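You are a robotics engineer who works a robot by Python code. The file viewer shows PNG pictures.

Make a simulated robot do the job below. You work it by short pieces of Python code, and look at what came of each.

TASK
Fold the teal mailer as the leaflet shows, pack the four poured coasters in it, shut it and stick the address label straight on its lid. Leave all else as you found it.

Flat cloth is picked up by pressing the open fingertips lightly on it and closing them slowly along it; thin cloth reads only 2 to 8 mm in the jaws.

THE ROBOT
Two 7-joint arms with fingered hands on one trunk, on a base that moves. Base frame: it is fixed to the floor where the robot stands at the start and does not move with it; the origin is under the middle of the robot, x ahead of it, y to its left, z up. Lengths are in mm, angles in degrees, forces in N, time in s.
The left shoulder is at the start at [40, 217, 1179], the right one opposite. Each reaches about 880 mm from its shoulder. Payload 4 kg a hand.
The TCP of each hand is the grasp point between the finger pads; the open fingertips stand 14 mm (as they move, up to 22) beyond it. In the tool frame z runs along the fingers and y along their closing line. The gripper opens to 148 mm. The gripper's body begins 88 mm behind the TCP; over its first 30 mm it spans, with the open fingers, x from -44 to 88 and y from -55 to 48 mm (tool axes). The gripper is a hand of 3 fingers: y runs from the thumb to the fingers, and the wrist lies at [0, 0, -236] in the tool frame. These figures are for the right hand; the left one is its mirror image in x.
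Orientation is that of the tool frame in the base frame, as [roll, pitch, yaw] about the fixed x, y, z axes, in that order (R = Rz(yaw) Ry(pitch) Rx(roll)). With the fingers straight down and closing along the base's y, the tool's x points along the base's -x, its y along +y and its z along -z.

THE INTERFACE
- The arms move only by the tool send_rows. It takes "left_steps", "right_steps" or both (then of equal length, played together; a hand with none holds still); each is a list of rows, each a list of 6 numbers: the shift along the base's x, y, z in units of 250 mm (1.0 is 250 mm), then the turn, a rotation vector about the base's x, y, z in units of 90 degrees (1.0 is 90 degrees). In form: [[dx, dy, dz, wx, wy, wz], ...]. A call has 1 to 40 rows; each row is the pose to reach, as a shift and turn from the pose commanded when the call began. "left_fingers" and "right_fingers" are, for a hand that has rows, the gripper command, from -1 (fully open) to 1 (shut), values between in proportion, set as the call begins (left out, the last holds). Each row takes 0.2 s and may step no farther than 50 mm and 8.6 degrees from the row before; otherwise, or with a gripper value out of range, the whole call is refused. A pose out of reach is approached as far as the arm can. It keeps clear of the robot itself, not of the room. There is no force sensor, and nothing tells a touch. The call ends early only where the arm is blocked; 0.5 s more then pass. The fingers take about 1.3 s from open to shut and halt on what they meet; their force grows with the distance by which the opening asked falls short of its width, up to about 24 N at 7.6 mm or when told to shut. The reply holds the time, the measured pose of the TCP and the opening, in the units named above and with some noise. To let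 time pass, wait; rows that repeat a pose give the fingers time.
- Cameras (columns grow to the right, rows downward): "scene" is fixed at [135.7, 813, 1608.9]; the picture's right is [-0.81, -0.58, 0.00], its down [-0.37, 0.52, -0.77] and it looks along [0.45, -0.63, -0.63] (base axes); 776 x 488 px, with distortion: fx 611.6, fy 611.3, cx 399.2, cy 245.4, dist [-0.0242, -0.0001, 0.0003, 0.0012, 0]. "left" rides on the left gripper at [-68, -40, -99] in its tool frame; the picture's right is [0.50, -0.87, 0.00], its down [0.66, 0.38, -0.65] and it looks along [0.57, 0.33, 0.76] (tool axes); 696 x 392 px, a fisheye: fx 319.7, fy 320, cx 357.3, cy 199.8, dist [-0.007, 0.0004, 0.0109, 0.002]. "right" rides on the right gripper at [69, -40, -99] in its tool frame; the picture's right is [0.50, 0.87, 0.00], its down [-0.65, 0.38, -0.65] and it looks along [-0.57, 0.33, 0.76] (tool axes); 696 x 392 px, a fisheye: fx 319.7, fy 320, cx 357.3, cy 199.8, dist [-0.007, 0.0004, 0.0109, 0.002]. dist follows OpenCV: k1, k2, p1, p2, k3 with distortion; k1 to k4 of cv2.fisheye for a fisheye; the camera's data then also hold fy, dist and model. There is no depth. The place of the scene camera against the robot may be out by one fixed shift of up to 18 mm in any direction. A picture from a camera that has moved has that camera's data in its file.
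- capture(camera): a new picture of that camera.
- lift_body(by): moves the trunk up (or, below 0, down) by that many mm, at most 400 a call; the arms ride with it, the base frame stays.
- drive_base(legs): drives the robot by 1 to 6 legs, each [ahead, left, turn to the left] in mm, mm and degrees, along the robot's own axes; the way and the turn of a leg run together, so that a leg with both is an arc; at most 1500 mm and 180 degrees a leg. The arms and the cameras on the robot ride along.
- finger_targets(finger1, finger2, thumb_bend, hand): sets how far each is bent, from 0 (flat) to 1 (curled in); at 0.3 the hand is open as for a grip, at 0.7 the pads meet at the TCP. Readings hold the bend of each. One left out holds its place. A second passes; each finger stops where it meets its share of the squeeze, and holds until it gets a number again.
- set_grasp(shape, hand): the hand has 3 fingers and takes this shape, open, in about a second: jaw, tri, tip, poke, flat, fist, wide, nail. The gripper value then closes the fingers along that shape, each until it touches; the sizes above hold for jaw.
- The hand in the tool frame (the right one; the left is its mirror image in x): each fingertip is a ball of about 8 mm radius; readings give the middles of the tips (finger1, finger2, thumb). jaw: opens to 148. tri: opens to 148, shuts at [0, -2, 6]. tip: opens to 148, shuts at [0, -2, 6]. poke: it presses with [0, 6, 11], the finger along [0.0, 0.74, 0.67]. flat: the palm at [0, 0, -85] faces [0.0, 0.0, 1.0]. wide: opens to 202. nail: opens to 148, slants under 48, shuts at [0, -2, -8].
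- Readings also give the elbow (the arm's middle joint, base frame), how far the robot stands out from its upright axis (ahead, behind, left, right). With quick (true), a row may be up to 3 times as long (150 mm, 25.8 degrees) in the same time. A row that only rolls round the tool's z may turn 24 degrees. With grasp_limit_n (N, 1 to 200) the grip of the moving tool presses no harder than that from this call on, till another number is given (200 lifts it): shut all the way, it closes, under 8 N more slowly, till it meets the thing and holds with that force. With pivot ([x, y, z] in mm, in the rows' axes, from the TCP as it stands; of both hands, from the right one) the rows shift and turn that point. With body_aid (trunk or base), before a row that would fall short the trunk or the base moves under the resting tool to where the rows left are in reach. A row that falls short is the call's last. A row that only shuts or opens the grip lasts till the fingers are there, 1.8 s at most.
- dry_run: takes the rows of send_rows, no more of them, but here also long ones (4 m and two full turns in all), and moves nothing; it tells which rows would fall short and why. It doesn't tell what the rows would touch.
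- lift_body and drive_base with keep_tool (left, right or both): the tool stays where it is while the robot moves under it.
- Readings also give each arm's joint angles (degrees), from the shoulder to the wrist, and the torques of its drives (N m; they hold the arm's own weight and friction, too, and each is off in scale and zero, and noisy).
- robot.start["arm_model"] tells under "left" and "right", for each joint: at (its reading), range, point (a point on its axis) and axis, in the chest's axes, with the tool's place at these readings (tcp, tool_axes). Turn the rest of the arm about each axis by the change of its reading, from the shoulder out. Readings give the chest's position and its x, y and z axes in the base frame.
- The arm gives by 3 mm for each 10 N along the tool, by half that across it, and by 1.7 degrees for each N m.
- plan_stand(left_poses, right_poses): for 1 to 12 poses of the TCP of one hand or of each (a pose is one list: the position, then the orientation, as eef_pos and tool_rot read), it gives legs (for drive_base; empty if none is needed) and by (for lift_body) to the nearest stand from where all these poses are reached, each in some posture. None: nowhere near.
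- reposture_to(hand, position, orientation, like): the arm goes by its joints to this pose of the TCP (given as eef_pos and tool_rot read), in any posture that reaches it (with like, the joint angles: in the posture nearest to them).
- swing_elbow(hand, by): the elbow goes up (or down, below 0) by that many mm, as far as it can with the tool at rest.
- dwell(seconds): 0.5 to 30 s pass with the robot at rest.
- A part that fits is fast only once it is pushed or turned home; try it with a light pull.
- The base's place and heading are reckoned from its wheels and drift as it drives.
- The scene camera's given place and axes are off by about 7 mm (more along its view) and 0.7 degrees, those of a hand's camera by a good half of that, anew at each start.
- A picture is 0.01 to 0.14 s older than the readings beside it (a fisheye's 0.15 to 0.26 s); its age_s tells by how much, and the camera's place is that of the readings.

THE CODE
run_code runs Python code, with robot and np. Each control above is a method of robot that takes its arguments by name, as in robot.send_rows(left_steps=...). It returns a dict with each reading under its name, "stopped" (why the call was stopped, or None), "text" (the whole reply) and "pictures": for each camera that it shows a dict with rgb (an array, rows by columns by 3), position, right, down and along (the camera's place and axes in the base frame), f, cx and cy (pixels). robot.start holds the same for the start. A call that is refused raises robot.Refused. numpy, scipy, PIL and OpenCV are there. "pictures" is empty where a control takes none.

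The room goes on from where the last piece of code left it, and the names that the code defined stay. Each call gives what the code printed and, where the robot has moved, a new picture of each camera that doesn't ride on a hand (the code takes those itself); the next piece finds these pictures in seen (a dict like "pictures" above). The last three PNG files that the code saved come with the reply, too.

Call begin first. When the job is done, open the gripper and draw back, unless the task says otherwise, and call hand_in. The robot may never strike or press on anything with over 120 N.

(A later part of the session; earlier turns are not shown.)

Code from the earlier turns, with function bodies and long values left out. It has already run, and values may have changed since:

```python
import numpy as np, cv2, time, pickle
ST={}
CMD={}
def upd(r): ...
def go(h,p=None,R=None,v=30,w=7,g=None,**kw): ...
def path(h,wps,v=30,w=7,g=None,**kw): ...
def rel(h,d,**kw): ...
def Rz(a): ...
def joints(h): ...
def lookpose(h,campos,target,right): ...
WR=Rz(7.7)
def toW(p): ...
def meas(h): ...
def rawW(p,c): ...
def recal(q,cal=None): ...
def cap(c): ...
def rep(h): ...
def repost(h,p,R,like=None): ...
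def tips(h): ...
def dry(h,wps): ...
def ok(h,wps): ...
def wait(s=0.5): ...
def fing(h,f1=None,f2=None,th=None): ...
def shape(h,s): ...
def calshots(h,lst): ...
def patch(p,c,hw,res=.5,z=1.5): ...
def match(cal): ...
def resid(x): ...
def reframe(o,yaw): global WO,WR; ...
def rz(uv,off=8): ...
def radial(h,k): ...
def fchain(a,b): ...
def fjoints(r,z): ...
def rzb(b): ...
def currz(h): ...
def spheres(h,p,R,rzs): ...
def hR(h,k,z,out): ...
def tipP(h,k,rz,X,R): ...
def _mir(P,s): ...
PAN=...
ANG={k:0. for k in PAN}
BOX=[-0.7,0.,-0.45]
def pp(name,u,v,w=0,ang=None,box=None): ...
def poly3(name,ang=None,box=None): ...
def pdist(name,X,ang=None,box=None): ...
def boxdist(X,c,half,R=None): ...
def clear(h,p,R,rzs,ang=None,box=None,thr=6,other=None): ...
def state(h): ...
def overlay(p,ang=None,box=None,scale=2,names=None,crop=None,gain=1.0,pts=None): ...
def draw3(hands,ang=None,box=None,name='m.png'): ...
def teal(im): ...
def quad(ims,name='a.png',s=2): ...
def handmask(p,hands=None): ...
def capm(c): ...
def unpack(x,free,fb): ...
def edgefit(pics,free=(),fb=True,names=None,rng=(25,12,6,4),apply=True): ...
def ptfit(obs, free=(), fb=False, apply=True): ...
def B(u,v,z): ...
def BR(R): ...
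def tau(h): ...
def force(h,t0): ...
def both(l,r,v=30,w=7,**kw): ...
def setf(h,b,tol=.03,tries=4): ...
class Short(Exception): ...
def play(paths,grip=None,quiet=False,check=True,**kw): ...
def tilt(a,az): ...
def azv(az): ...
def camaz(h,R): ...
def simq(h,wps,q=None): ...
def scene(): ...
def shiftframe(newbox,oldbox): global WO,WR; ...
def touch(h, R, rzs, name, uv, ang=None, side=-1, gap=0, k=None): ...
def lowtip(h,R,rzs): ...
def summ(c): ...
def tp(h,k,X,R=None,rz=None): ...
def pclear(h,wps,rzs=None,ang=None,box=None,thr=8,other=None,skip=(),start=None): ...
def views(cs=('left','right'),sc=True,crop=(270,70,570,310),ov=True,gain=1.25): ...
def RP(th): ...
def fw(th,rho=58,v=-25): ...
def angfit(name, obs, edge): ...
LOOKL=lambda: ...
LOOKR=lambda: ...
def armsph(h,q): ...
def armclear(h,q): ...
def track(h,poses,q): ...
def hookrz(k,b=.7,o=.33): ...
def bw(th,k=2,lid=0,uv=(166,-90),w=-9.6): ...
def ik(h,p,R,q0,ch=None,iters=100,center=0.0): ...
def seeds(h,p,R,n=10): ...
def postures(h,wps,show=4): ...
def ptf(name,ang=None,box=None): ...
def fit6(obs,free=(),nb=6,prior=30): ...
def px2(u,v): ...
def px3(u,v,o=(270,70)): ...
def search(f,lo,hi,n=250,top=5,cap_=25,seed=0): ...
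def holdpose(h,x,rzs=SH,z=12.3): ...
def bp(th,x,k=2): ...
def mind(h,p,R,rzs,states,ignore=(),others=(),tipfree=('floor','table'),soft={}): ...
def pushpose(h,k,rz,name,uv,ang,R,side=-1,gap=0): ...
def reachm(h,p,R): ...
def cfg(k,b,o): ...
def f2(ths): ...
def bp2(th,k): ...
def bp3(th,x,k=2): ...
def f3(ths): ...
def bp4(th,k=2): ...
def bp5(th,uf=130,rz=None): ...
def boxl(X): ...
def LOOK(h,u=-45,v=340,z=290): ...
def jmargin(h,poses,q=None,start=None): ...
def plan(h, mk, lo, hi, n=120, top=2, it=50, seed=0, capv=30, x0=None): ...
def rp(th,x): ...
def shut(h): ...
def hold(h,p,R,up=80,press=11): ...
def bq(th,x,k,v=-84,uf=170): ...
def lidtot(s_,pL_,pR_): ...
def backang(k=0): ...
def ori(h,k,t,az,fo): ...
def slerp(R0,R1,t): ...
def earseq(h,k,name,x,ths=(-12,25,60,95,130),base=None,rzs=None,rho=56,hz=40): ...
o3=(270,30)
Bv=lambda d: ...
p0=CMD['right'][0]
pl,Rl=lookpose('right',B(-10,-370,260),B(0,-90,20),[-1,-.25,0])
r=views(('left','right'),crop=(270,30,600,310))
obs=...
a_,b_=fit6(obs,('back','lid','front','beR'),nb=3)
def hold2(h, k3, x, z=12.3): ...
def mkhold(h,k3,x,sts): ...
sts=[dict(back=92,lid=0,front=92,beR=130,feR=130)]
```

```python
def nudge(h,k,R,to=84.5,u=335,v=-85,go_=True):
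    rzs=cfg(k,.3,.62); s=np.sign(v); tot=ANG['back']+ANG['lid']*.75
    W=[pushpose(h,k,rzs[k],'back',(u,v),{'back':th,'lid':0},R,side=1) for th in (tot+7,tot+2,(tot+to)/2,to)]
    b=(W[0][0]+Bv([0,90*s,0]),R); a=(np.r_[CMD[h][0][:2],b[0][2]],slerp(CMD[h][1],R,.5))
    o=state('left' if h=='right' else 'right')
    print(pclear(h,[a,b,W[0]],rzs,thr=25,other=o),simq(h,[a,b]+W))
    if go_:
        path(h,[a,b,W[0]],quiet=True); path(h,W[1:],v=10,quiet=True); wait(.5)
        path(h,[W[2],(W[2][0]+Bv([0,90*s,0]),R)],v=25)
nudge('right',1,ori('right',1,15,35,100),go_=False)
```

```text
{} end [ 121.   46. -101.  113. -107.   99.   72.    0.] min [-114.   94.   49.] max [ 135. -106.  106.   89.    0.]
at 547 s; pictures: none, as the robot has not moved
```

```python
nudge('right',1,ori('right',1,15,35,100))
ANG.update(back=86.5,lid=-2)
xh=[-38,26,180,8,.42,.35]
pH,RH,rzH=hold2('left',2,xh)
print(pH,summ(clear('left',pH,RH,rzH,thr=30)))
p0,R0=CMD['left']
up=(p0+[-10,0,110],R0)
print(pclear('left',[up],thr=15),pclear('left',[(pH+[0,0,110],RH),(pH,RH)],rzH,thr=20,start=up))
print(simq('left',[up,(pH+[0,0,110],RH),(pH,RH)]))
```

```text
{} end [ 121.   46. -101.  113. -107.   99.   72.    0.] min [-114.   94.   49.] max [ 135. -106.  106.   89.    0.]
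right pos [-126.  -320.2  257. ] err [-0.4 -0.4 -0.9] aerr [ 0.1 -0.4  0.2] gap 25.0 q [ 126.   61. -101.  123. -108.  105.   64.] t 555.4
[-180.5   -8.1   22.4] {'floor': (1.0, 'f0_tip'), 'front': (23.4, 'f2_0'), 'table': (4.3, 'f1_tip')}
{'floor': (6.1, 'f0_tip'), 'table': (9.4, 'f0_tip')} {'lid': (19.6, 'f2_tip'), 'floor': (1.0, 'f1_tip'), 'table': (4.3, 'f0_tip')}
end [ 105.   11. -123.  113.  122.  -69.   94.    0.] min [ 96. -84. -55.] max [127. 140. -69.  94.   0.]
at 555 s; pictures: scene
```

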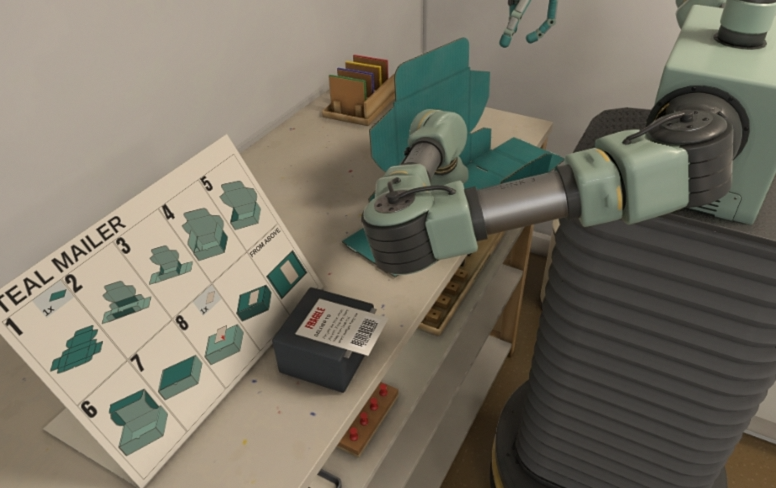

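```python
xh=[-31,26,180,8,.42,.33]
pH,RH,rzH=hold2('left',2,xh)
print(pH,summ(clear('left',pH,RH,rzH,thr=30)))
go('left',p0+[0,0,25],v=10,quiet=True); path('left',[up,(pH+[0,0,110],RH)])
setf('left',(.42,.42,.33))
r=views(('left','right'),crop=(270,30,600,310))
```

```text
[-173.8  -10.2   22.4] {'floor': (1.0, 'f0_tip'), 'front': (17.3, 'f2_0'), 'table': (4.3, 'f1_tip')}
left pos [-173.2  -10.9  130.7] err [ 0.7 -0.8 -1.7] aerr [-0.1  0.3 -0.1] gap 0.0 q [ 119.   13. -117.  114.  140.  -76.   90.] t 562.0
left fingers [59.2  6.  59.   6.2 77.   6.1]
at 565 s; pictures: scene, a.png, b.png, c.png
```

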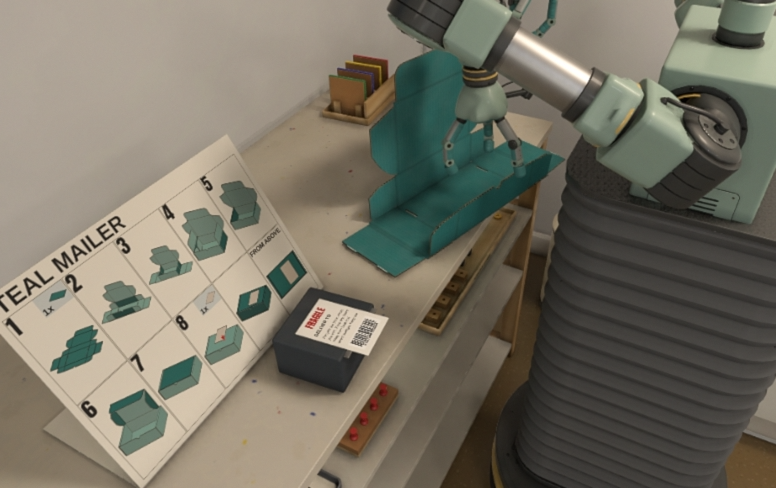

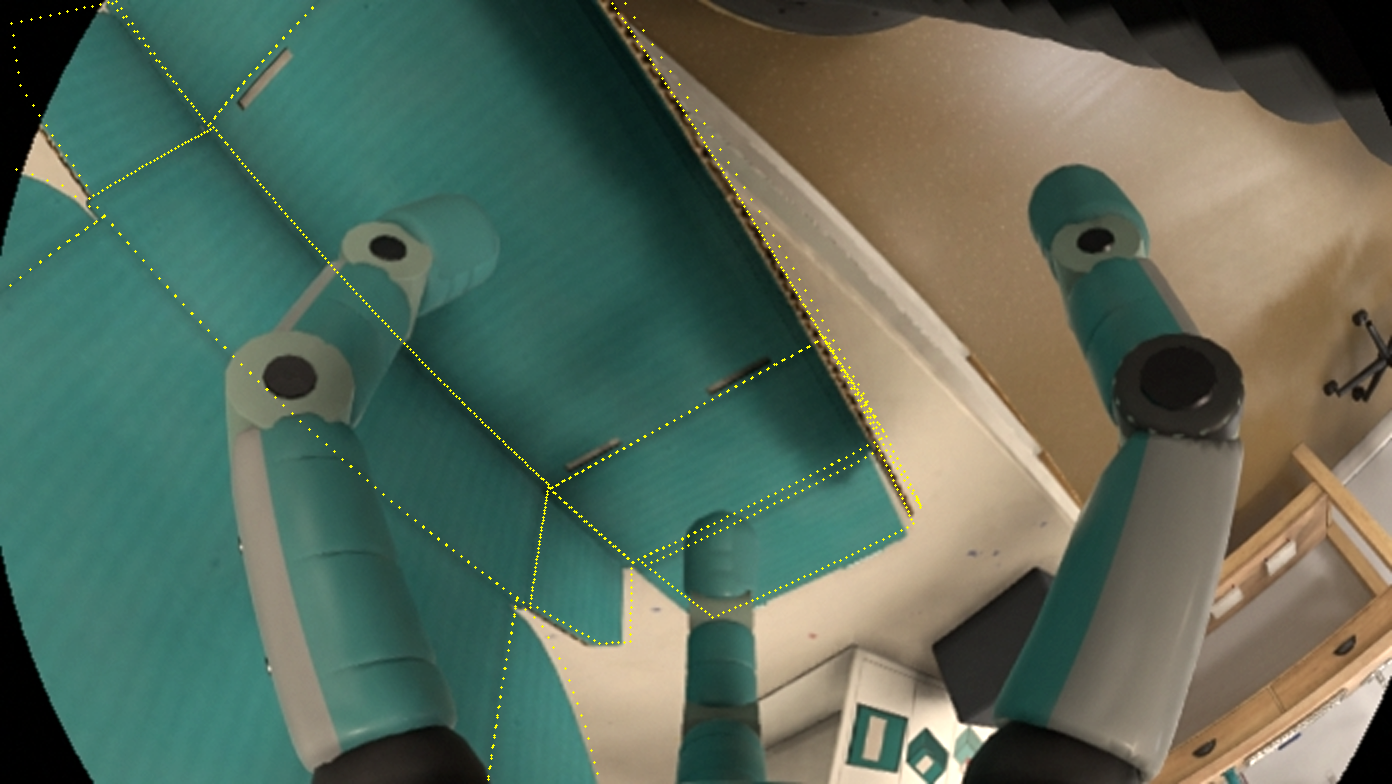

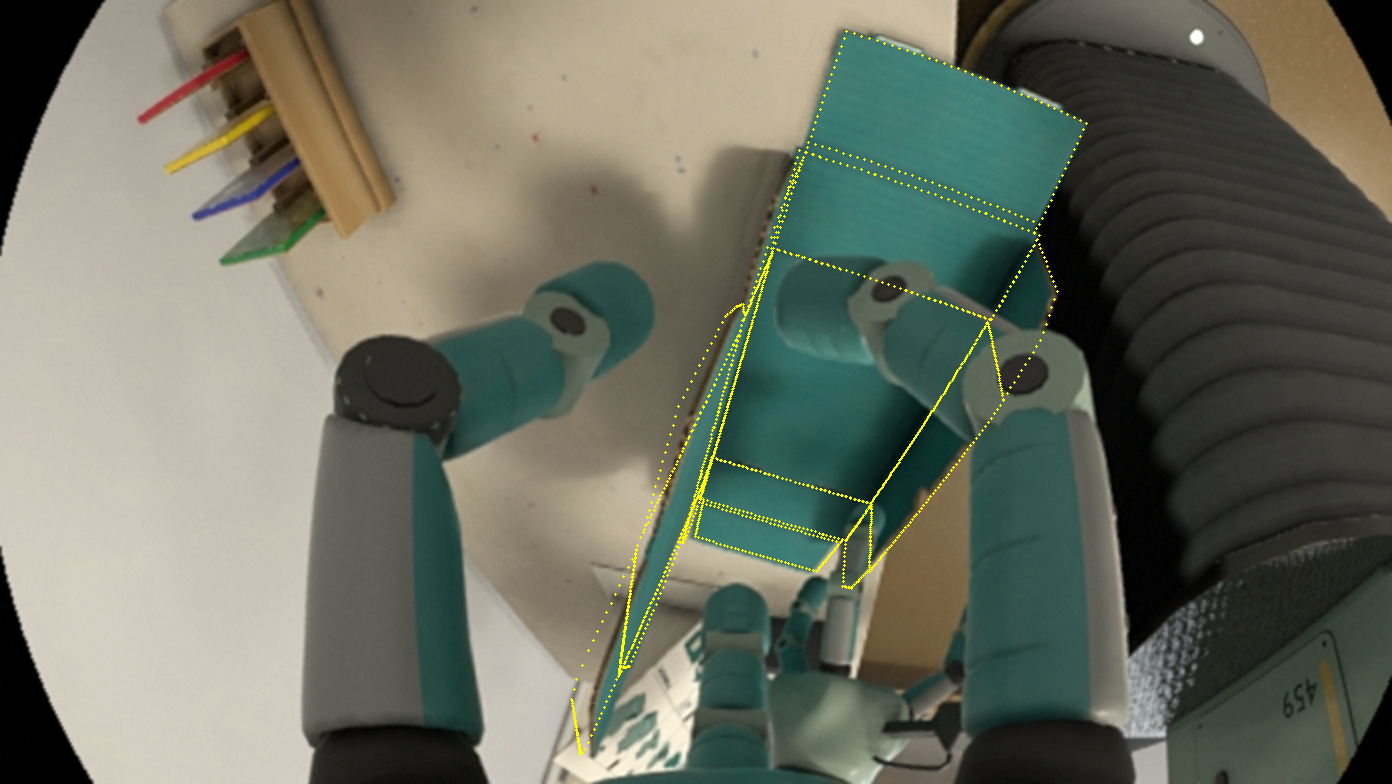

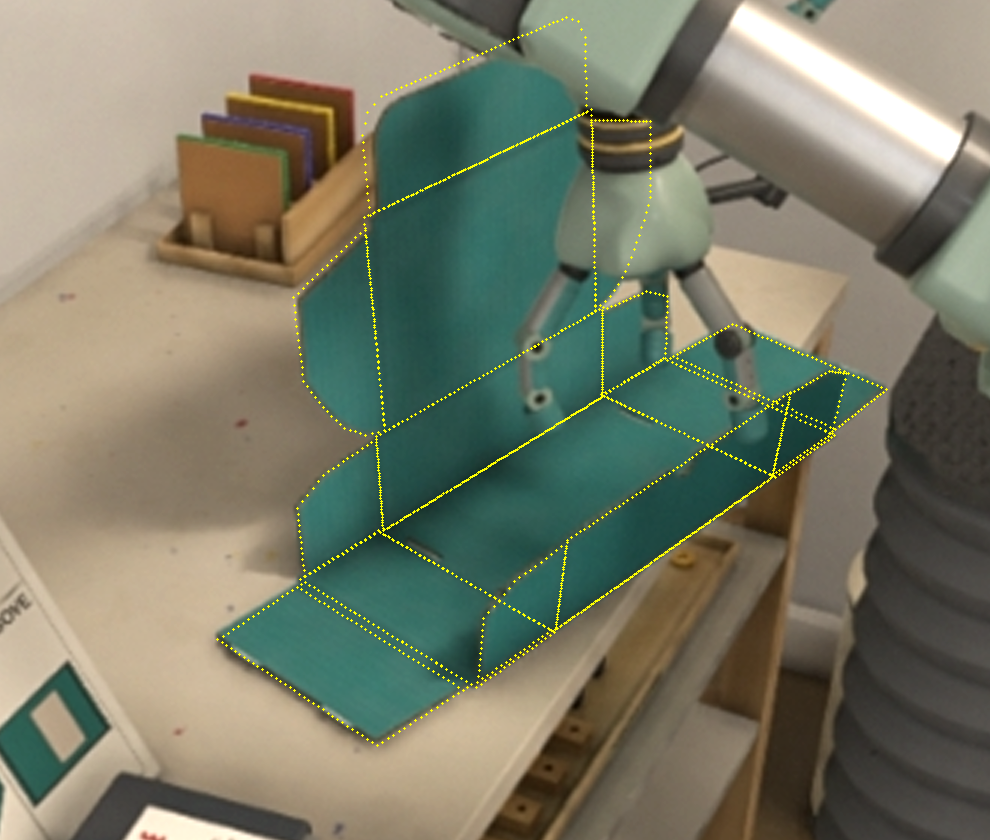

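```python
ANG.update(back=86.5,lid=0,beR=0,front=87)
go('left',pH+[0,0,6],RH,v=20); t0=tau('left'); print(tips('left'))
for d in (-4,-9):
    go('left',pH+[0,0,d],RH,v=4); wait(.5); print(force('left',t0),tips('left'),np.array(currz('left')).ravel())
```

```text
left pos [-174.6  -11.    27.3] err [-0.8 -0.9 -1.1] aerr [-0.   0.3 -0.1] gap 103.9 q [ 107.   11. -124.  113.  123.  -68.   93.] t 566.8
[[-162.3  -68.3   17.1]
 [-132.4   29.3   16.8]
 [-249.9   11.8   32.5]]
left pos [-174.   -11.6   24.2] err [-0.2 -1.4  5.8] aerr [ 0.  -0.6 -0.1] gap 103.2 q [ 106.   11. -123.  113.  122.  -68.   94.] t 567.9
[ 0.   0.3 14.6] [[-162.3  -68.4   13.7]
 [-132.2   29.1   14. ]
 [-249.4   11.7   28.5]] [58.8  7.1 58.7  6.8 78.6  6.2]
left pos [-173.5  -12.1   20.7] err [ 0.4 -1.9  7.3] aerr [-0.3 -1.  -0.1] gap 104.0 q [ 106.   11. -123.  114.  120.  -68.   94.] t 569.4
[ 0.8  0.8 23.3] [[-160.9  -69.9   13.5]
 [-131.3   28.7   13.7]
 [-247.4   10.5   25.7]] [59.2  5.2 59.   5.1 77.6  5.5]
at 570 s; pictures: scene
```

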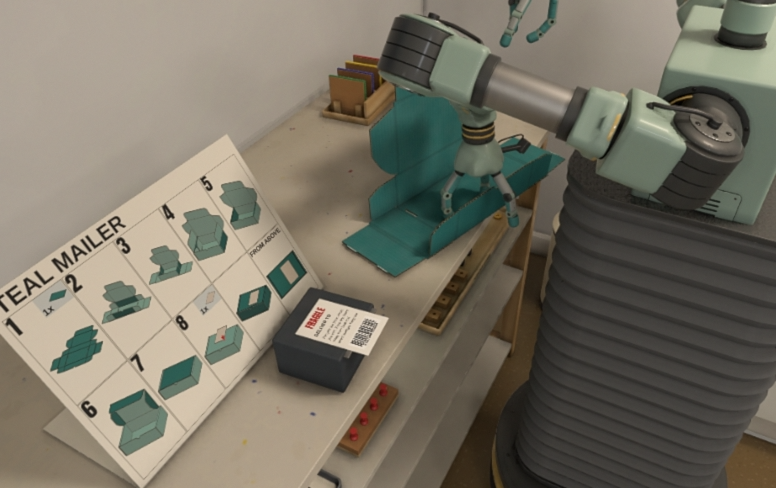

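```python
def earseq2(h,k,name,x,ths=(-14,0,25,55,90,130),base=None,o=.62,rho=60,hz=15.5):
    rzs=cfg(k,x[6],o); base=dict(ANG,**(base or {}))
    su=1 if name[0]=='b' else -1; sv=1 if name[2]=='L' else -1
    R0=ori(h,k,*x[:3]); R1=ori(h,k,*x[3:6]); out=[]; oth=state('left' if h=='right' else 'right')
    for th in ths:
        a=dict(base); a[name]=th
        R=slerp(R0,R1,np.clip(th/130,0,1))
        p,_=pushpose(h,k,rzs[k],name,(su*(76.3+hz+np.interp(th,[55,100],[0,12])),sv*(115+rho)),a,R,side=-1)
        a=dict(a); a[name]=max(th,base[name])
        out.append((p,R,rzs,a,dict(ear=name if th>=0 else None,lowc=0<=th<=60,k=k,others=[oth])))
    return out
mind0=mind
def mind(h,p,R,rzs,states,ear=None,lowc=False,k=None,**kw):
    if k is None: return mind0(h,p,R,rzs,states,**kw)
    flat=[n for n in PAN if n[:2] in('fl','si','st','in') and abs(states[0][n])<5 and abs(states[0].get('side'+n[-1],0))<5]
    best=mind0(h,p,R,rzs,states,ignore=flat+[ear],tipfree=(),soft={'table':18},**kw)
    X,r,nm=spheres(h,p,R,rzs)
    d=X[:,2]-r; i=d.argmin(); best=min(best,(round(float((d[i]-4.5)*7),1),'low:'+nm[i]))
    if ear:
        d=pdist(ear,X,states[0])-r-1.4; zt=X[nm.index('f%d_tip'%k),2]
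        own=np.array([m.startswith('f%d'%k) for m in nm]); dz=X[:,2]-zt
        sc=np.where(own,np.where(dz<11,99,(d+0.5)*6 if lowc else (d+2)*6),d); i=sc.argmin(); best=min(best,(round(float(sc[i]),1),ear+':'+nm[i]))
    return best
t0_=time.time(); sol={}
for o in (.62,.05):
    print('o',o)
    sol['b',o]=plan('right',lambda x:earseq2('right',1,'beR',x,o=o),[0,0,90,0,0,60,.15],[25,360,200,25,360,140,.45],n=120,top=2,it=50,capv=20); print(sol['b',o][6].round(2))
    sol['f',o]=plan('right',lambda x:earseq2('right',1,'feR',x,base={'beR':88},o=o),[0,-90,30,0,0,50,.15],[25,120,220,25,360,170,.5],n=150,top=2,it=50,capv=20); print(sol['f',o][6].round(2))
print(time.time()-t0_)
```

```text
o 0.62
(15.1, 'beR:f1_tip') [11.0, 62.0, 163.0, 13.0, 305.0, 70.0, 0.0]
(14.4, 'beR:f1_tip') [5.0, 230.0, 108.0, 25.0, 331.0, 91.0, 0.0]
0.28
(1.3, 'feR:f1_1') [21.0, 76.0, 181.0, 2.0, 254.0, 75.0, 0.0]
(-10.3, 'ik') [9.0, -90.0, 77.0, 8.0, 309.0, 105.0, 0.0]
0.37
o 0.05
(15.0, 'beR:f1_tip') [4.0, 182.0, 136.0, 19.0, 336.0, 89.0, 0.0]
(9.1, 'feR:f0_1') [9.0, 54.0, 161.0, 19.0, 309.0, 63.0, 0.0]
0.22
(0.2, 'feR:f1_2') [20.0, 79.0, 205.0, 0.0, 281.0, 69.0, 0.0]
(-10.3, 'ik') [9.0, -90.0, 77.0, 8.0, 309.0, 105.0, 0.0]
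0.39
30.148898601531982
at 570 s; pictures: none, as the robot has not moved
```

```python
h='right'; xb=sol['b',.62]
ths=[-16]+list(range(0,121,10))+[128]
S=earseq2(h,1,'beR',xb,ths=ths); W=[(p,R) for p,R,*_ in S]
setf(h,(.62,xb[6],.62))
a=(W[0][0]+Bv([-20,-90,120]),W[0][1]); b=(W[0][0]+Bv([0,-25,25]),W[0][1])
print(pclear(h,[a,b,W[0]],thr=20,other=state('left')))
print(simq(h,[a,b]+W))
path(h,[a,b],v=30); go(h,*W[0],v=12); print(boxl(tips(h)))
path(h,W[1:7],v=10); wait(.5)
print(boxl(tips(h)[1]), boxl(pp('beR',91.8,-175,-9.5,{'beR':50})))
r=views(('right',),crop=(270,30,600,310))
```

```text
right fingers [22.9  6.3 84.5  4.1 23.4  5.5]
{'beR': (15.4, 'f1_tip'), 'table': (6.7, 'f0_tip')}
end [  92.   33. -103.  130. -135.  112.  127.    0.] min [-136.   72.  -11.] max [ 133. -104.  112.  127.    0.]
right pos [ -15.1 -317.3   50.5] err [-0.3  0.9  1.7] aerr [0.5 0.1 0.1] gap 25.0 q [  99.   50. -112.   98. -107.   75.   -0.] t 574.6
right pos [  -7.1 -294.6   25. ] err [ 0.3 -0.3  1.2] aerr [0.5 0.  0.1] gap 25.0 q [  96.   47. -111.   97. -109.   72.    4.] t 575.7
[[ 189.  -217.8   15.4]
 [ 103.  -170.9   18.4]
 [ 200.6 -180.3   23.8]]
right pos [-107.7 -296.7   31. ] err [1.1 0.1 0.4] aerr [ 0.2 -0.3  0.1] gap 25.0 q [  98.   53. -112.  125. -131.   84.   60.] t 578.6
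[  38.7 -154.4   23. ] [  37.5 -160.8   20.2]
at 580 s; pictures: scene, a.png, c.png
```

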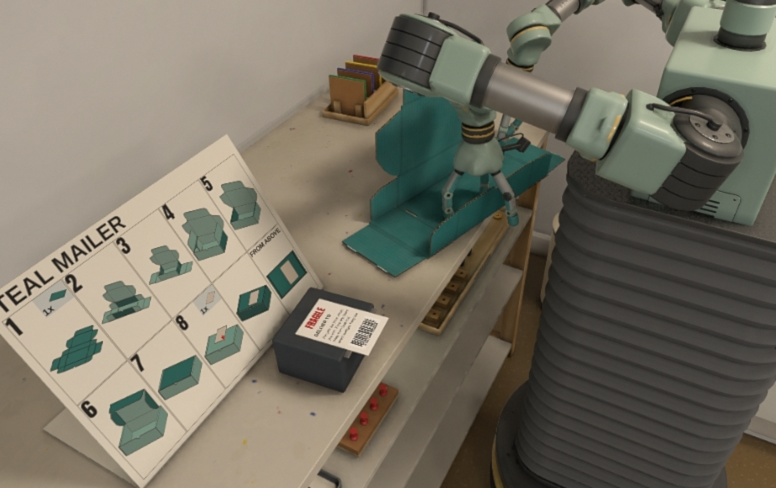

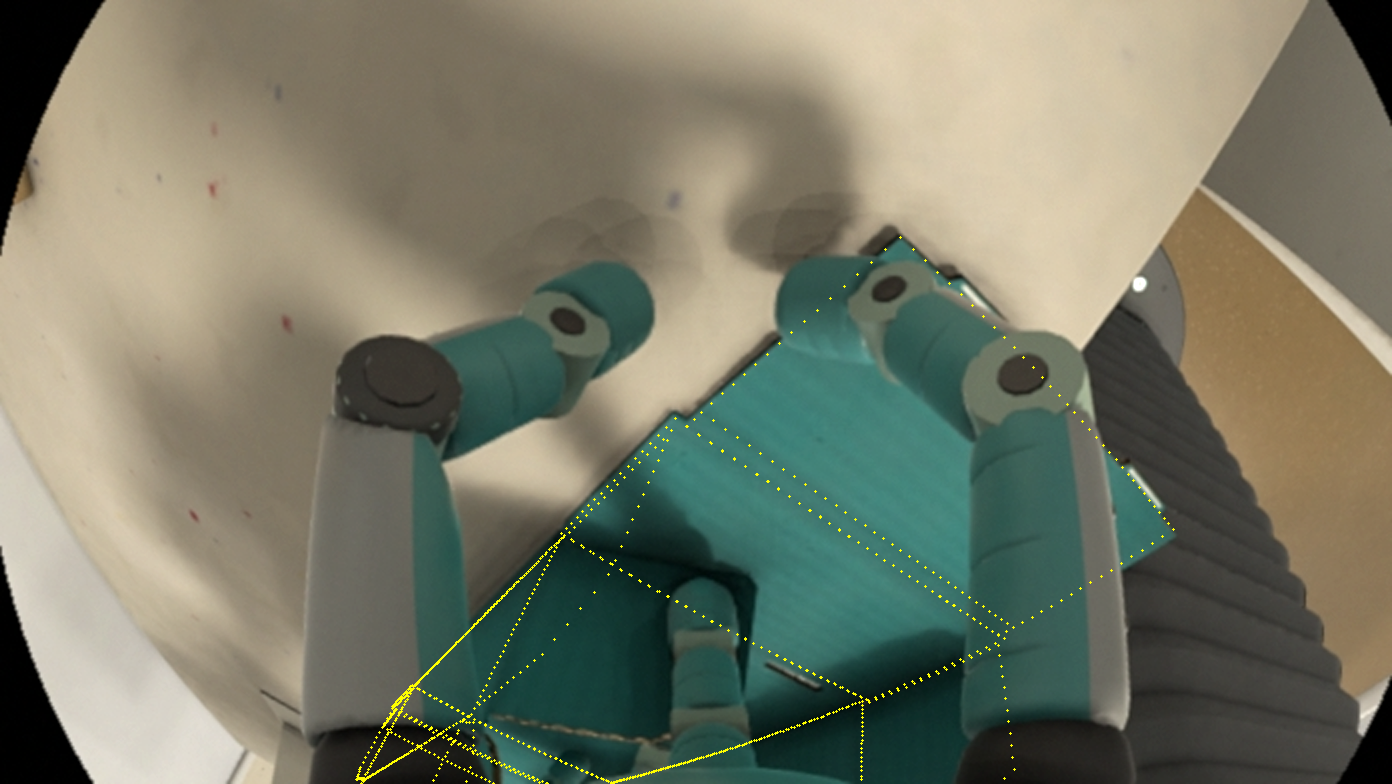

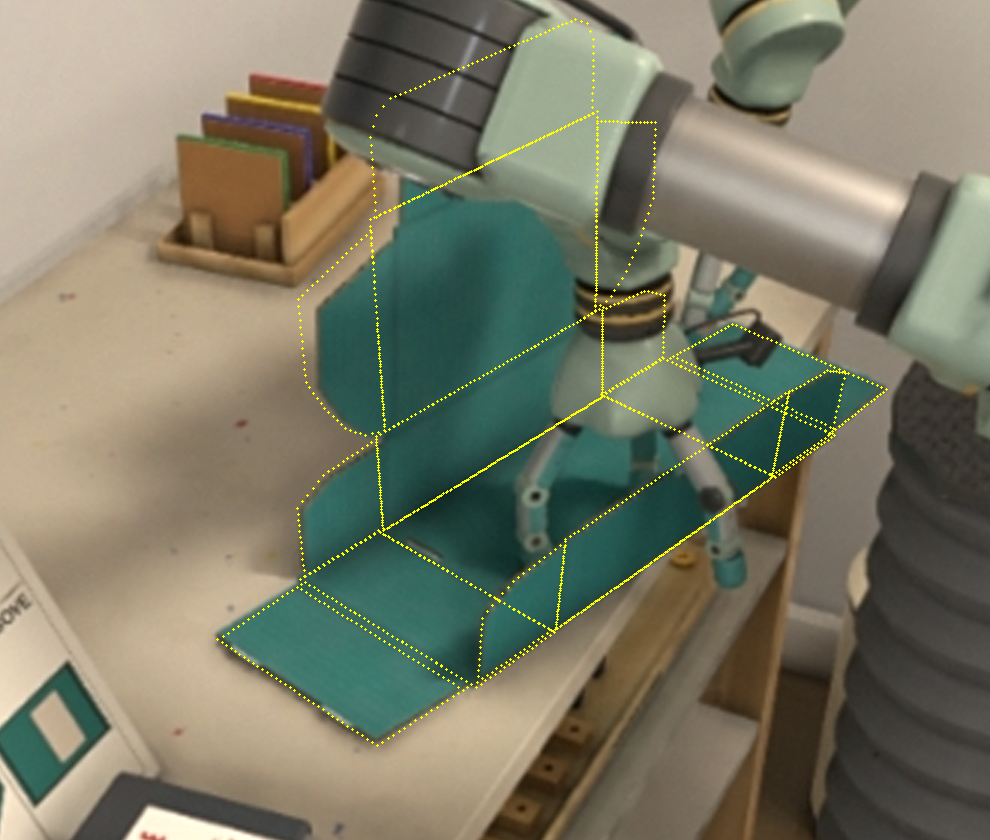

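```python
print(ST['right_fingertips'], boxl(W[6][0]+W[6][1].apply(radial(h,1)*84.3+[0,0,4.8])))
path(h,W[7:],v=10); wait(.5)
print(ST['right_fingertips'], boxl(tips(h)[1]), boxl(pp('beR',103.8,-175,-9.5,{'beR':128})))
r=views(('right',),crop=(270,30,600,310))
```

```text
[[19.9, 11.3, 6.3], [-79.3, 40.3, 3.0], [-0.3, -23.4, 5.5]] [  37.6 -161.    20.1]
right pos [-177.1 -207.8   49. ] err [-1.   0.1  0.9] aerr [-0.1 -0.2  0. ] gap 25.0 q [  90.   33. -102.  131. -138.  115.  127.] t 583.5
[[19.9, 11.3, 6.3], [-73.4, 34.3, 7.4], [-0.3, -23.4, 5.5]] [ 29.5 -91.5  33.2] [ 24.9 -85.5  33. ]
at 584 s; pictures: scene, a.png, c.png
```

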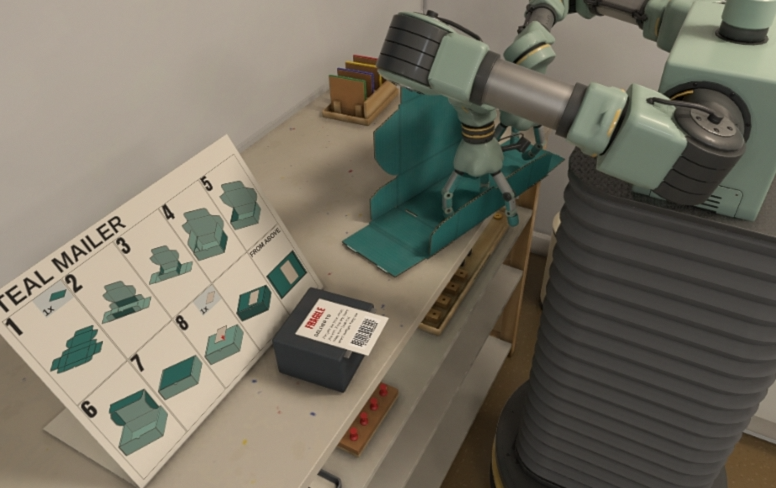

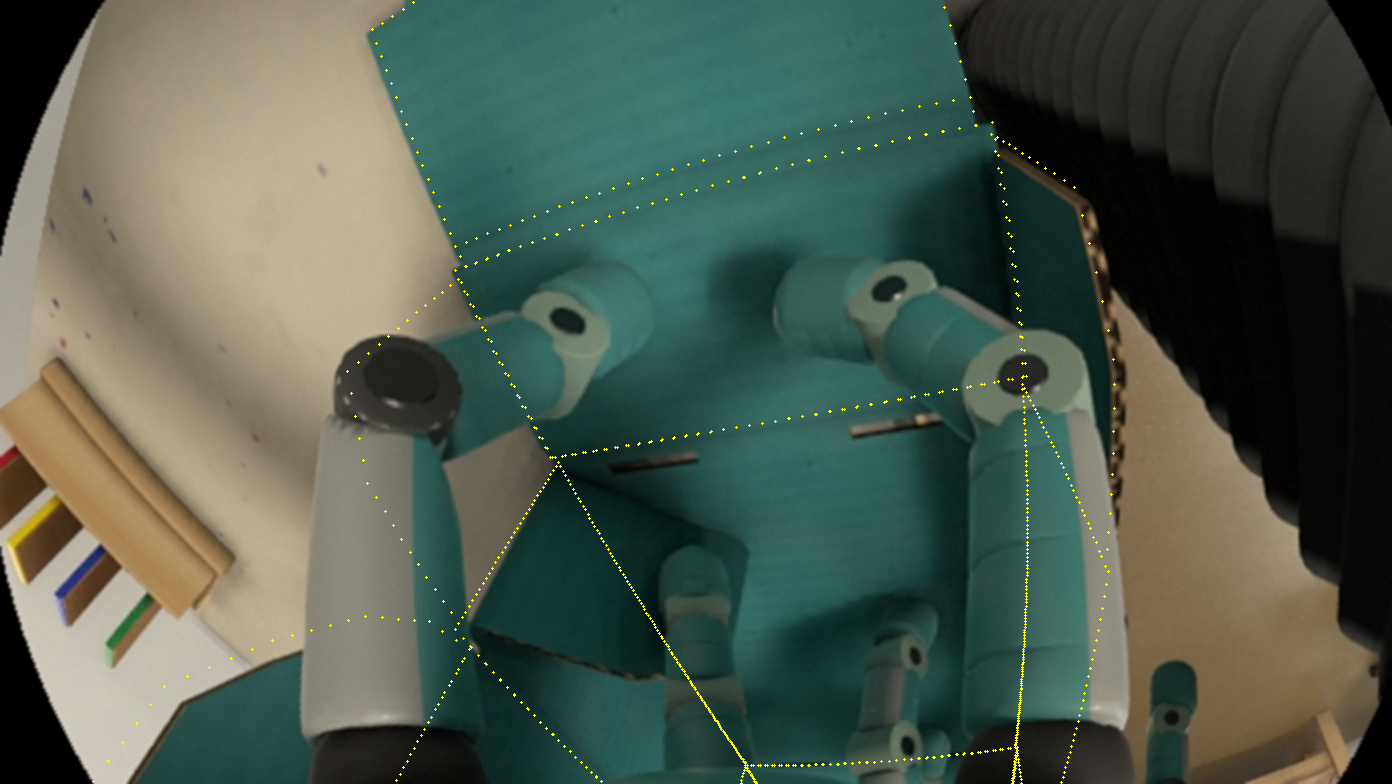

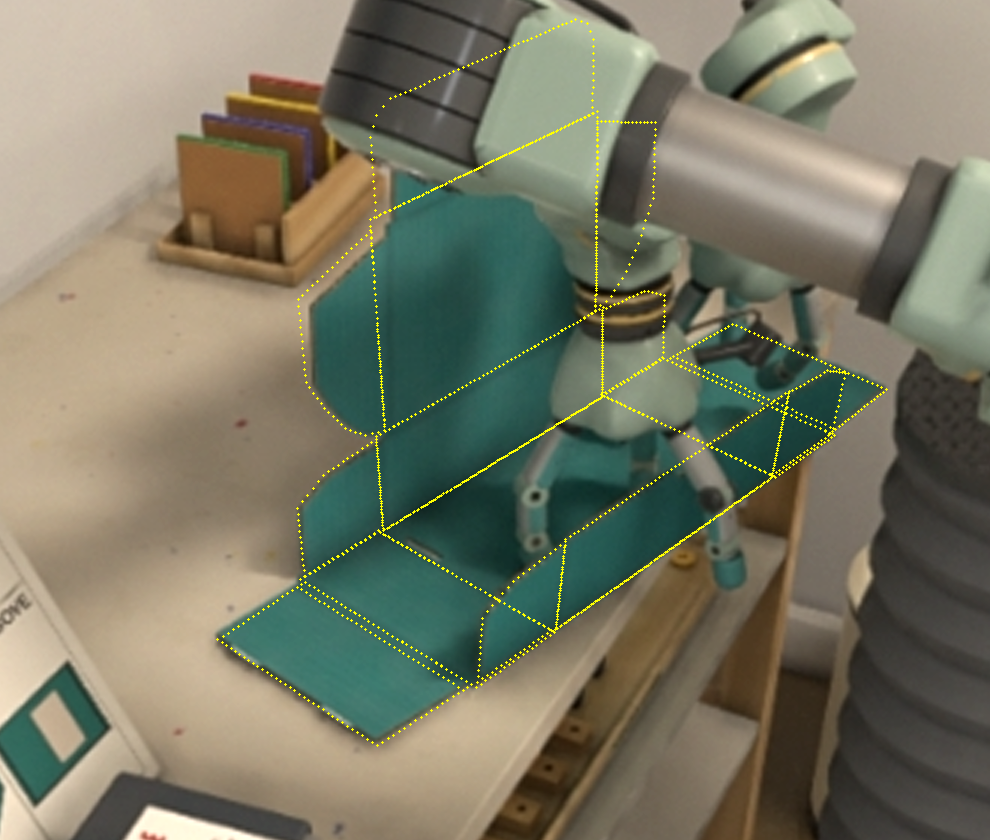

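```python
ANG['back']=89.5; ANG['beR']=120
a_,_=fit6([(r['right'],px2(748,547),'beR',(78.5,-187.5))],('beR',),nb=0)
path(h,W[-2:7:-1],v=15); wait(1)
r=views(('right',),sc=False)
```

```text
box [-124.4  -52.6  -17.1] {'beR': 129.7} res [0.2 0.1]
right pos [-137.9 -280.6   37.5] err [-0.9  0.8  0.8] aerr [ 0.2 -0.   0.4] gap 25.0 q [  95.   50. -110.  131. -137.   94.   79.] t 586.8
at 588 s; pictures: scene, a.png
```

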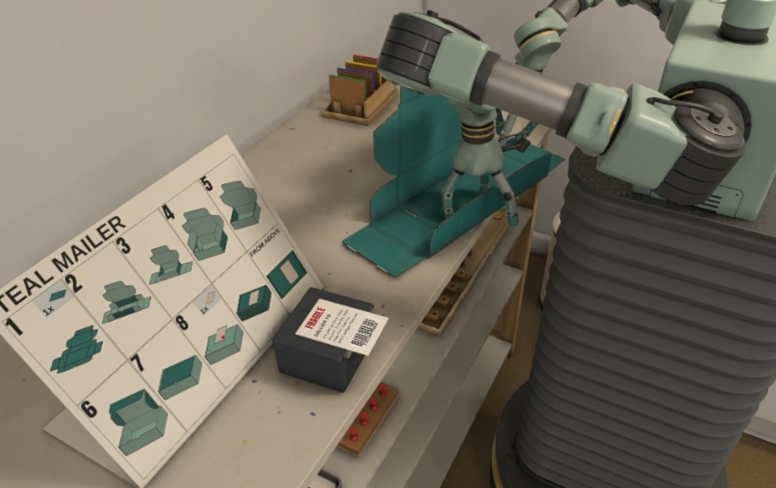

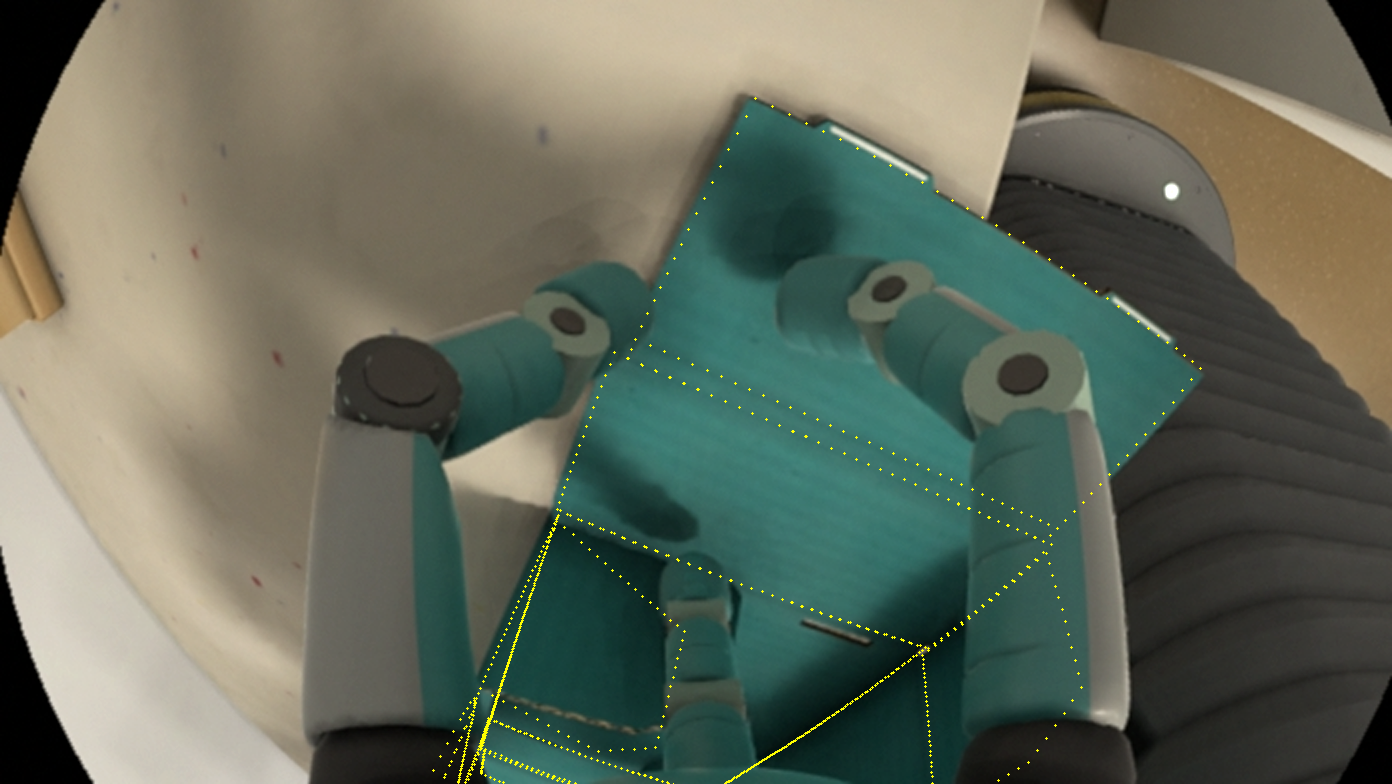

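```python
ANG.update(beR=91,back=89.5)
go(h,CMD[h][0]+Bv([0,-60,70]),None)
t0_=time.time()
for k in (0,1,2):
  for o in (.62,):
    print('k',k,'o',o)
    sol['f',k,o]=plan('right',lambda x:earseq2('right',k,'feR',x,o=o),[10,20,0,0,40,0,.15],[55,130,240,50,180,240,.5],n=250,top=3,it=60,capv=14); print(sol['f',k,o][6].round(2))
print(time.time()-t0_)
```

```text
right pos [-155.1 -338.5  106.4] err [-0.5  0.2 -0.3] aerr [ 0.4 -0.1  0.3] gap 25.0 q [ 107.   62. -109.  134. -128.   98.   65.] t 589.1
k 0 o 0.62
(-10.3, 'ik') [22.0, 48.0, 173.0, 3.0, 79.0, 66.0, 0.0]
(-10.3, 'ik') [55.0, 53.0, 187.0, 14.0, 40.0, 136.0, 0.0]
(-10.8, 'ik') [42.0, 130.0, 0.0, 17.0, 70.0, 196.0, 0.0]
0.33
k 1 o 0.62
(-10.3, 'ik') [49.0, 84.0, 240.0, 7.0, 154.0, 120.0, 0.0]
(-10.3, 'ik') [45.0, 122.0, 11.0, 12.0, 76.0, 196.0, 0.0]
(-10.9, 'ik') [25.0, 50.0, 193.0, 9.0, 110.0, 12.0, 0.0]
0.33
k 2 o 0.62
(-2.1, 'feR:f0_tip') [52.0, 106.0, 237.0, 13.0, 152.0, 22.0, 0.0]
(-6.4, 'other:f0_2') [53.0, 112.0, 0.0, 21.0, 107.0, 228.0, 0.0]
(-10.3, 'ik') [25.0, 44.0, 164.0, 10.0, 110.0, 76.0, 0.0]
0.4
42.340163230895996
at 589 s; pictures: scene
```

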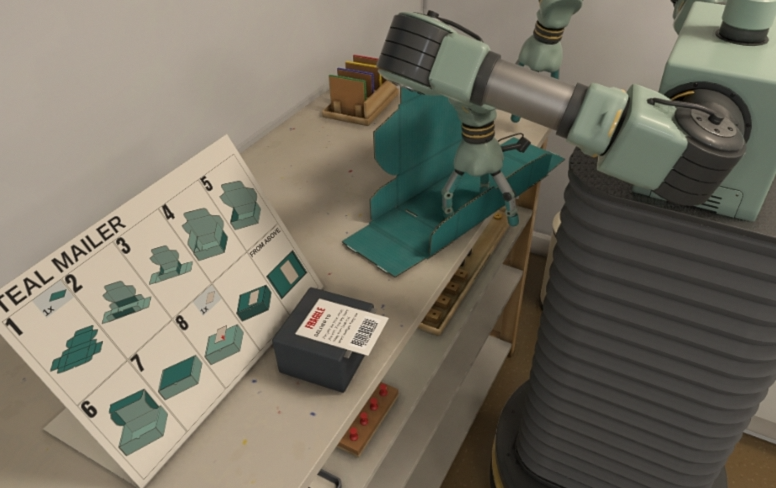

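```python
CHOFF=np.zeros(3)
def chest(): return toW(ST['chest position'])+CHOFF, WR.inv().as_matrix()@np.array(ST['chest axes'],float).T
joints0=joints
_JC={}
def joints(h):
    q=joints0(h)
    if np.abs(CHOFF).max()==0: return q
    key=(h,tuple(CHOFF),tuple(q))
    if key not in _JC:
        off=CHOFF.copy()
        for t in np.linspace(0,1,6)[1:]:
            CHOFF[:]=off*t; q,e=ik(h,*CMD[h],q,None,60)
        CHOFF[:]=off; _JC[key]=q
    return _JC[key]
print(chest()[0])
for off in ([0,0,140],[-110,0,0],[-90,0,80]):
    CHOFF[:]=off; print(off,'left q',joints('left').round(0),reachm('left',*CMD['left']))
    sol['f',tuple(off)]=plan('right',lambda x:earseq2('right',1,'feR',x),[0,-60,20,0,-100,50,.15],[25,130,200,25,180,170,.45],n=150,top=3,it=50,capv=14); print(sol['f',tuple(off)][6].round(2))
CHOFF[:]=0
```

```text
[-543.8  -42.9  328.8]
[0, 0, 140] left q [  86.    7. -130.   99.  104.  -62.   91.] 467.7438274893253
(9.9, 'feR:f1_2') [10.0, 43.0, 179.0, 12.0, 92.0, 92.0, 0.0]
(9.0, 'dustR:f2_0') [10.0, 6.0, 183.0, 18.0, 62.0, 118.0, 0.0]
(2.7, 'joint') [25.0, -60.0, 93.0, 13.0, 5.0, 122.0, 0.0]
0.39
[-110, 0, 0] left q [  99.    9. -121.   85.  132.  -79.   72.] 517.9811209526612
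(14.0, 'cap') [11.0, -60.0, 71.0, 9.0, 156.0, 101.0, 0.0]
(14.0, 'cap') [17.0, -1.0, 123.0, 8.0, 2.0, 84.0, 0.0]
(13.2, 'joint') [4.0, -44.0, 73.0, 0.0, -100.0, 67.0, 0.0]
0.31
[-90, 0, 80] left q [  91.    8. -124.   85.  122.  -72.   74.] 518.9147732838135
(14.0, 'cap') [9.0, -60.0, 65.0, 8.0, 140.0, 105.0, 0.0]
(14.0, 'cap') [3.0, -26.0, 65.0, 4.0, -84.0, 63.0, 0.0]
(14.0, 'cap') [1.0, -39.0, 51.0, 5.0, 25.0, 64.0, 0.0]
0.28
at 589 s; pictures: none, as the robot has not moved
```

```python
old={k:CMD[k] for k in CMD}
r_=upd(robot.lift_body(by=125,keep_tool='both')); print(r_['stopped'],r_['text'][:300]); print(chest()[0])
rep('left'); rep('right'); print(tips('left'))
xf=plan('right',lambda x:earseq2('right',1,'feR',x),[0,-60,100,0,0,50,.25],[25,130,220,25,180,170,.45],n=100,top=3,it=70,capv=14,x0=sol['f',(0,0,140)]); print(xf.round(2))
```

```text
None time_s: 591.6
left_eef_pos: [585.2, -70.3, 883.0]
left_tool_rot: [-173.5, 0.2, 81.3]
left_finger_gap: 102.0
left_shape: fingers
left_bend: [0.43, 0.42, 0.35]
left_fingertips: [[-49.9, 28.3, 7.9], [51.9, 29.2, 6.5], [0.0, -78.2, 5.8]]
left_joint angles: [90.0, 7.6, -129.6, 104.0, 103.3, -61.5, 95.5]

[-542.4  -42.6  453.8]
left pos [-172.8  -12.7   24. ] err [ 1.  -2.5 10.6] aerr [-0.6 -1.4  0.1] gap 102.0 q [  90.    8. -130.  104.  103.  -62.   96.] t 591.6
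right pos [-154.9 -338.2  106.6] err [-0.3  0.5 -0.1] aerr [ 0.2 -0.1  0.2] gap 25.0 q [  90.   60. -115.  130. -143.   85.   76.] t 591.6
[[-161.4  -68.4   13.1]
 [-130.7   28.7   14.1]
 [-247.8   10.2   27.1]]
(11.3, 'feR:f1_2') [11.0, 43.0, 179.0, 12.0, 80.0, 90.0, 0.0]
(7.6, 'feR:f1_1') [9.0, 24.0, 153.0, 9.0, 55.0, 96.0, 0.0]
(2.2, 'joint') [18.0, 61.0, 210.0, 5.0, 178.0, 51.0, 0.0]
[ 10.6  42.9 179.1  12.1  80.   89.9   0.4]
at 592 s; pictures: scene
```

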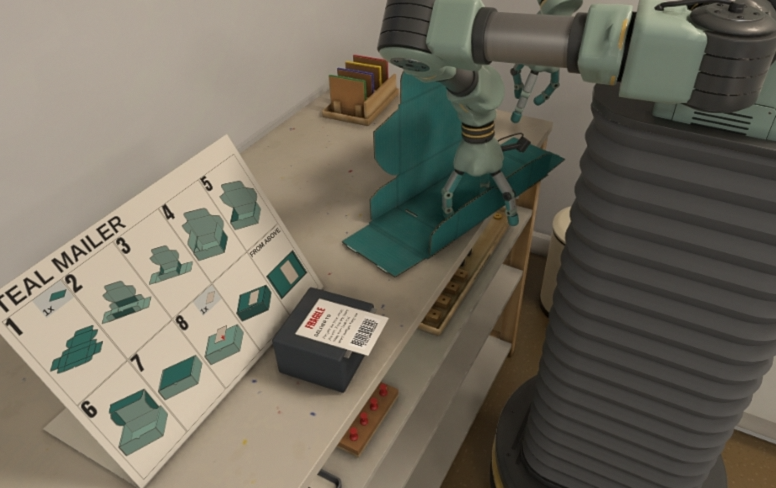

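```python
t0=tau('left'); rel('left',[0,0,-4],v=4); wait(.5); print(force('left',t0),np.array(currz('left')).ravel())
h='right'
S=earseq2(h,1,'feR',xf,ths=ths); W=[(p,R) for p,R,*_ in S]
setf(h,(.62,xf[6],.62))
a=(W[0][0]+Bv([-15,-50,90]),W[0][1]); b=(W[0][0]+Bv([-8,-25,25]),W[0][1])
print(pclear(h,[a,b,W[0]],thr=20,other=state('left')))
print(simq(h,[a,b]+W)); print(dry(h,[a,b]+W))
```

```text
left pos [-173.2  -13.    19.6] err [ 0.6 -2.9 10.2] aerr [-0.6 -1.6  0.1] gap 101.9 q [  88.    8. -128.  104.  103.  -64.   96.] t 592.5
[-3.4  4.2  2.8] [60.1  2.5 60.6  2.3 77.2  6. ]
right fingers [22.9  6.3 70.4  6.3 23.4  5.5]
{'stripR': (12.8, 'f0_tip'), 'inR': (13.3, 'f0_tip'), 'feR': (17.8, 'f1_0'), 'sideR': (12.9, 'f0_tip')}
end [  63.   45.  -99.  125. -150.   80.  108.    0.] min [-158.   71.   34.] max [ 143. -142.   84.  108.   16.]
right hand would fall short: row 1 (row 1: joint 4 at its end (1 is at the shoulder); short by 32.0 mm and 16.0 degrees; another posture of the arm reaches the last pose; with body_aid the robot looks for a place from which the rows are in reach)
at 594 s; pictures: scene
```

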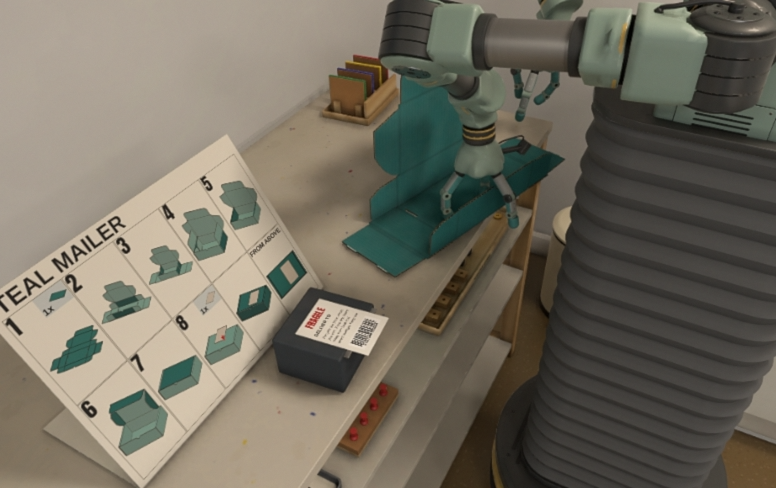

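```python
a=(W[0][0]+Bv([10,-90,25]),W[0][1]); b=(W[0][0]+Bv([0,-35,8]),W[0][1])
print(pclear(h,[a,b,W[0]],thr=20,other=state('left')))
print(simq(h,[a,b]+W)); t=dry(h,[a,b]+W); print(t)
if 'every row' in t:
    path(h,[a,b],v=30); go(h,*W[0],v=12); print(boxl(tips(h)))
    path(h,W[1:7],v=10); wait(.5)
    print(boxl(tips(h)[1]), boxl(pp('feR',-91.8,-175,-9.5,{'feR':50})))
    r=views(('right',),crop=(270,30,600,310))
```

```text
{'inR': (13.3, 'f0_tip'), 'sideR': (12.9, 'f0_tip'), 'stripR': (12.8, 'f0_tip'), 'feR': (17.8, 'f1_0')}
end [  64.   45. -101.  125. -149.   79.  109.    0.] min [-159.   69.   34.] max [ 138. -142.   82.  109.    0.]
every row is in reach
right pos [-222.4 -240.4   38.8] err [-0.5 -0.2 -0.2] aerr [ 0.1 -0.2  0. ] gap 25.0 q [  77.   48. -122.  136. -161.   78.   37.] t 598.1
right pos [-211.5 -207.4   30.3] err [ 0.1 -0.6 -0.7] aerr [ 0.  -0.1  0. ] gap 25.0 q [  75.   42. -119.  133. -161.   81.   39.] t 599.2
[[ -25.8 -192.7   23.1]
 [-105.4 -170.4   15. ]
 [ -25.4 -153.    29.1]]
right pos [-167.3 -248.1   24.6] err [ 0.4  0.3 -0.4] aerr [0.5 0.2 0.2] gap 25.0 q [  71.   50. -108.  123. -146.   74.   53.] t 601.5
[ -40.9 -161.2   22.6] [ -37.3 -160.8   19.9]
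at 602 s; pictures: scene, a.png, c.png
```

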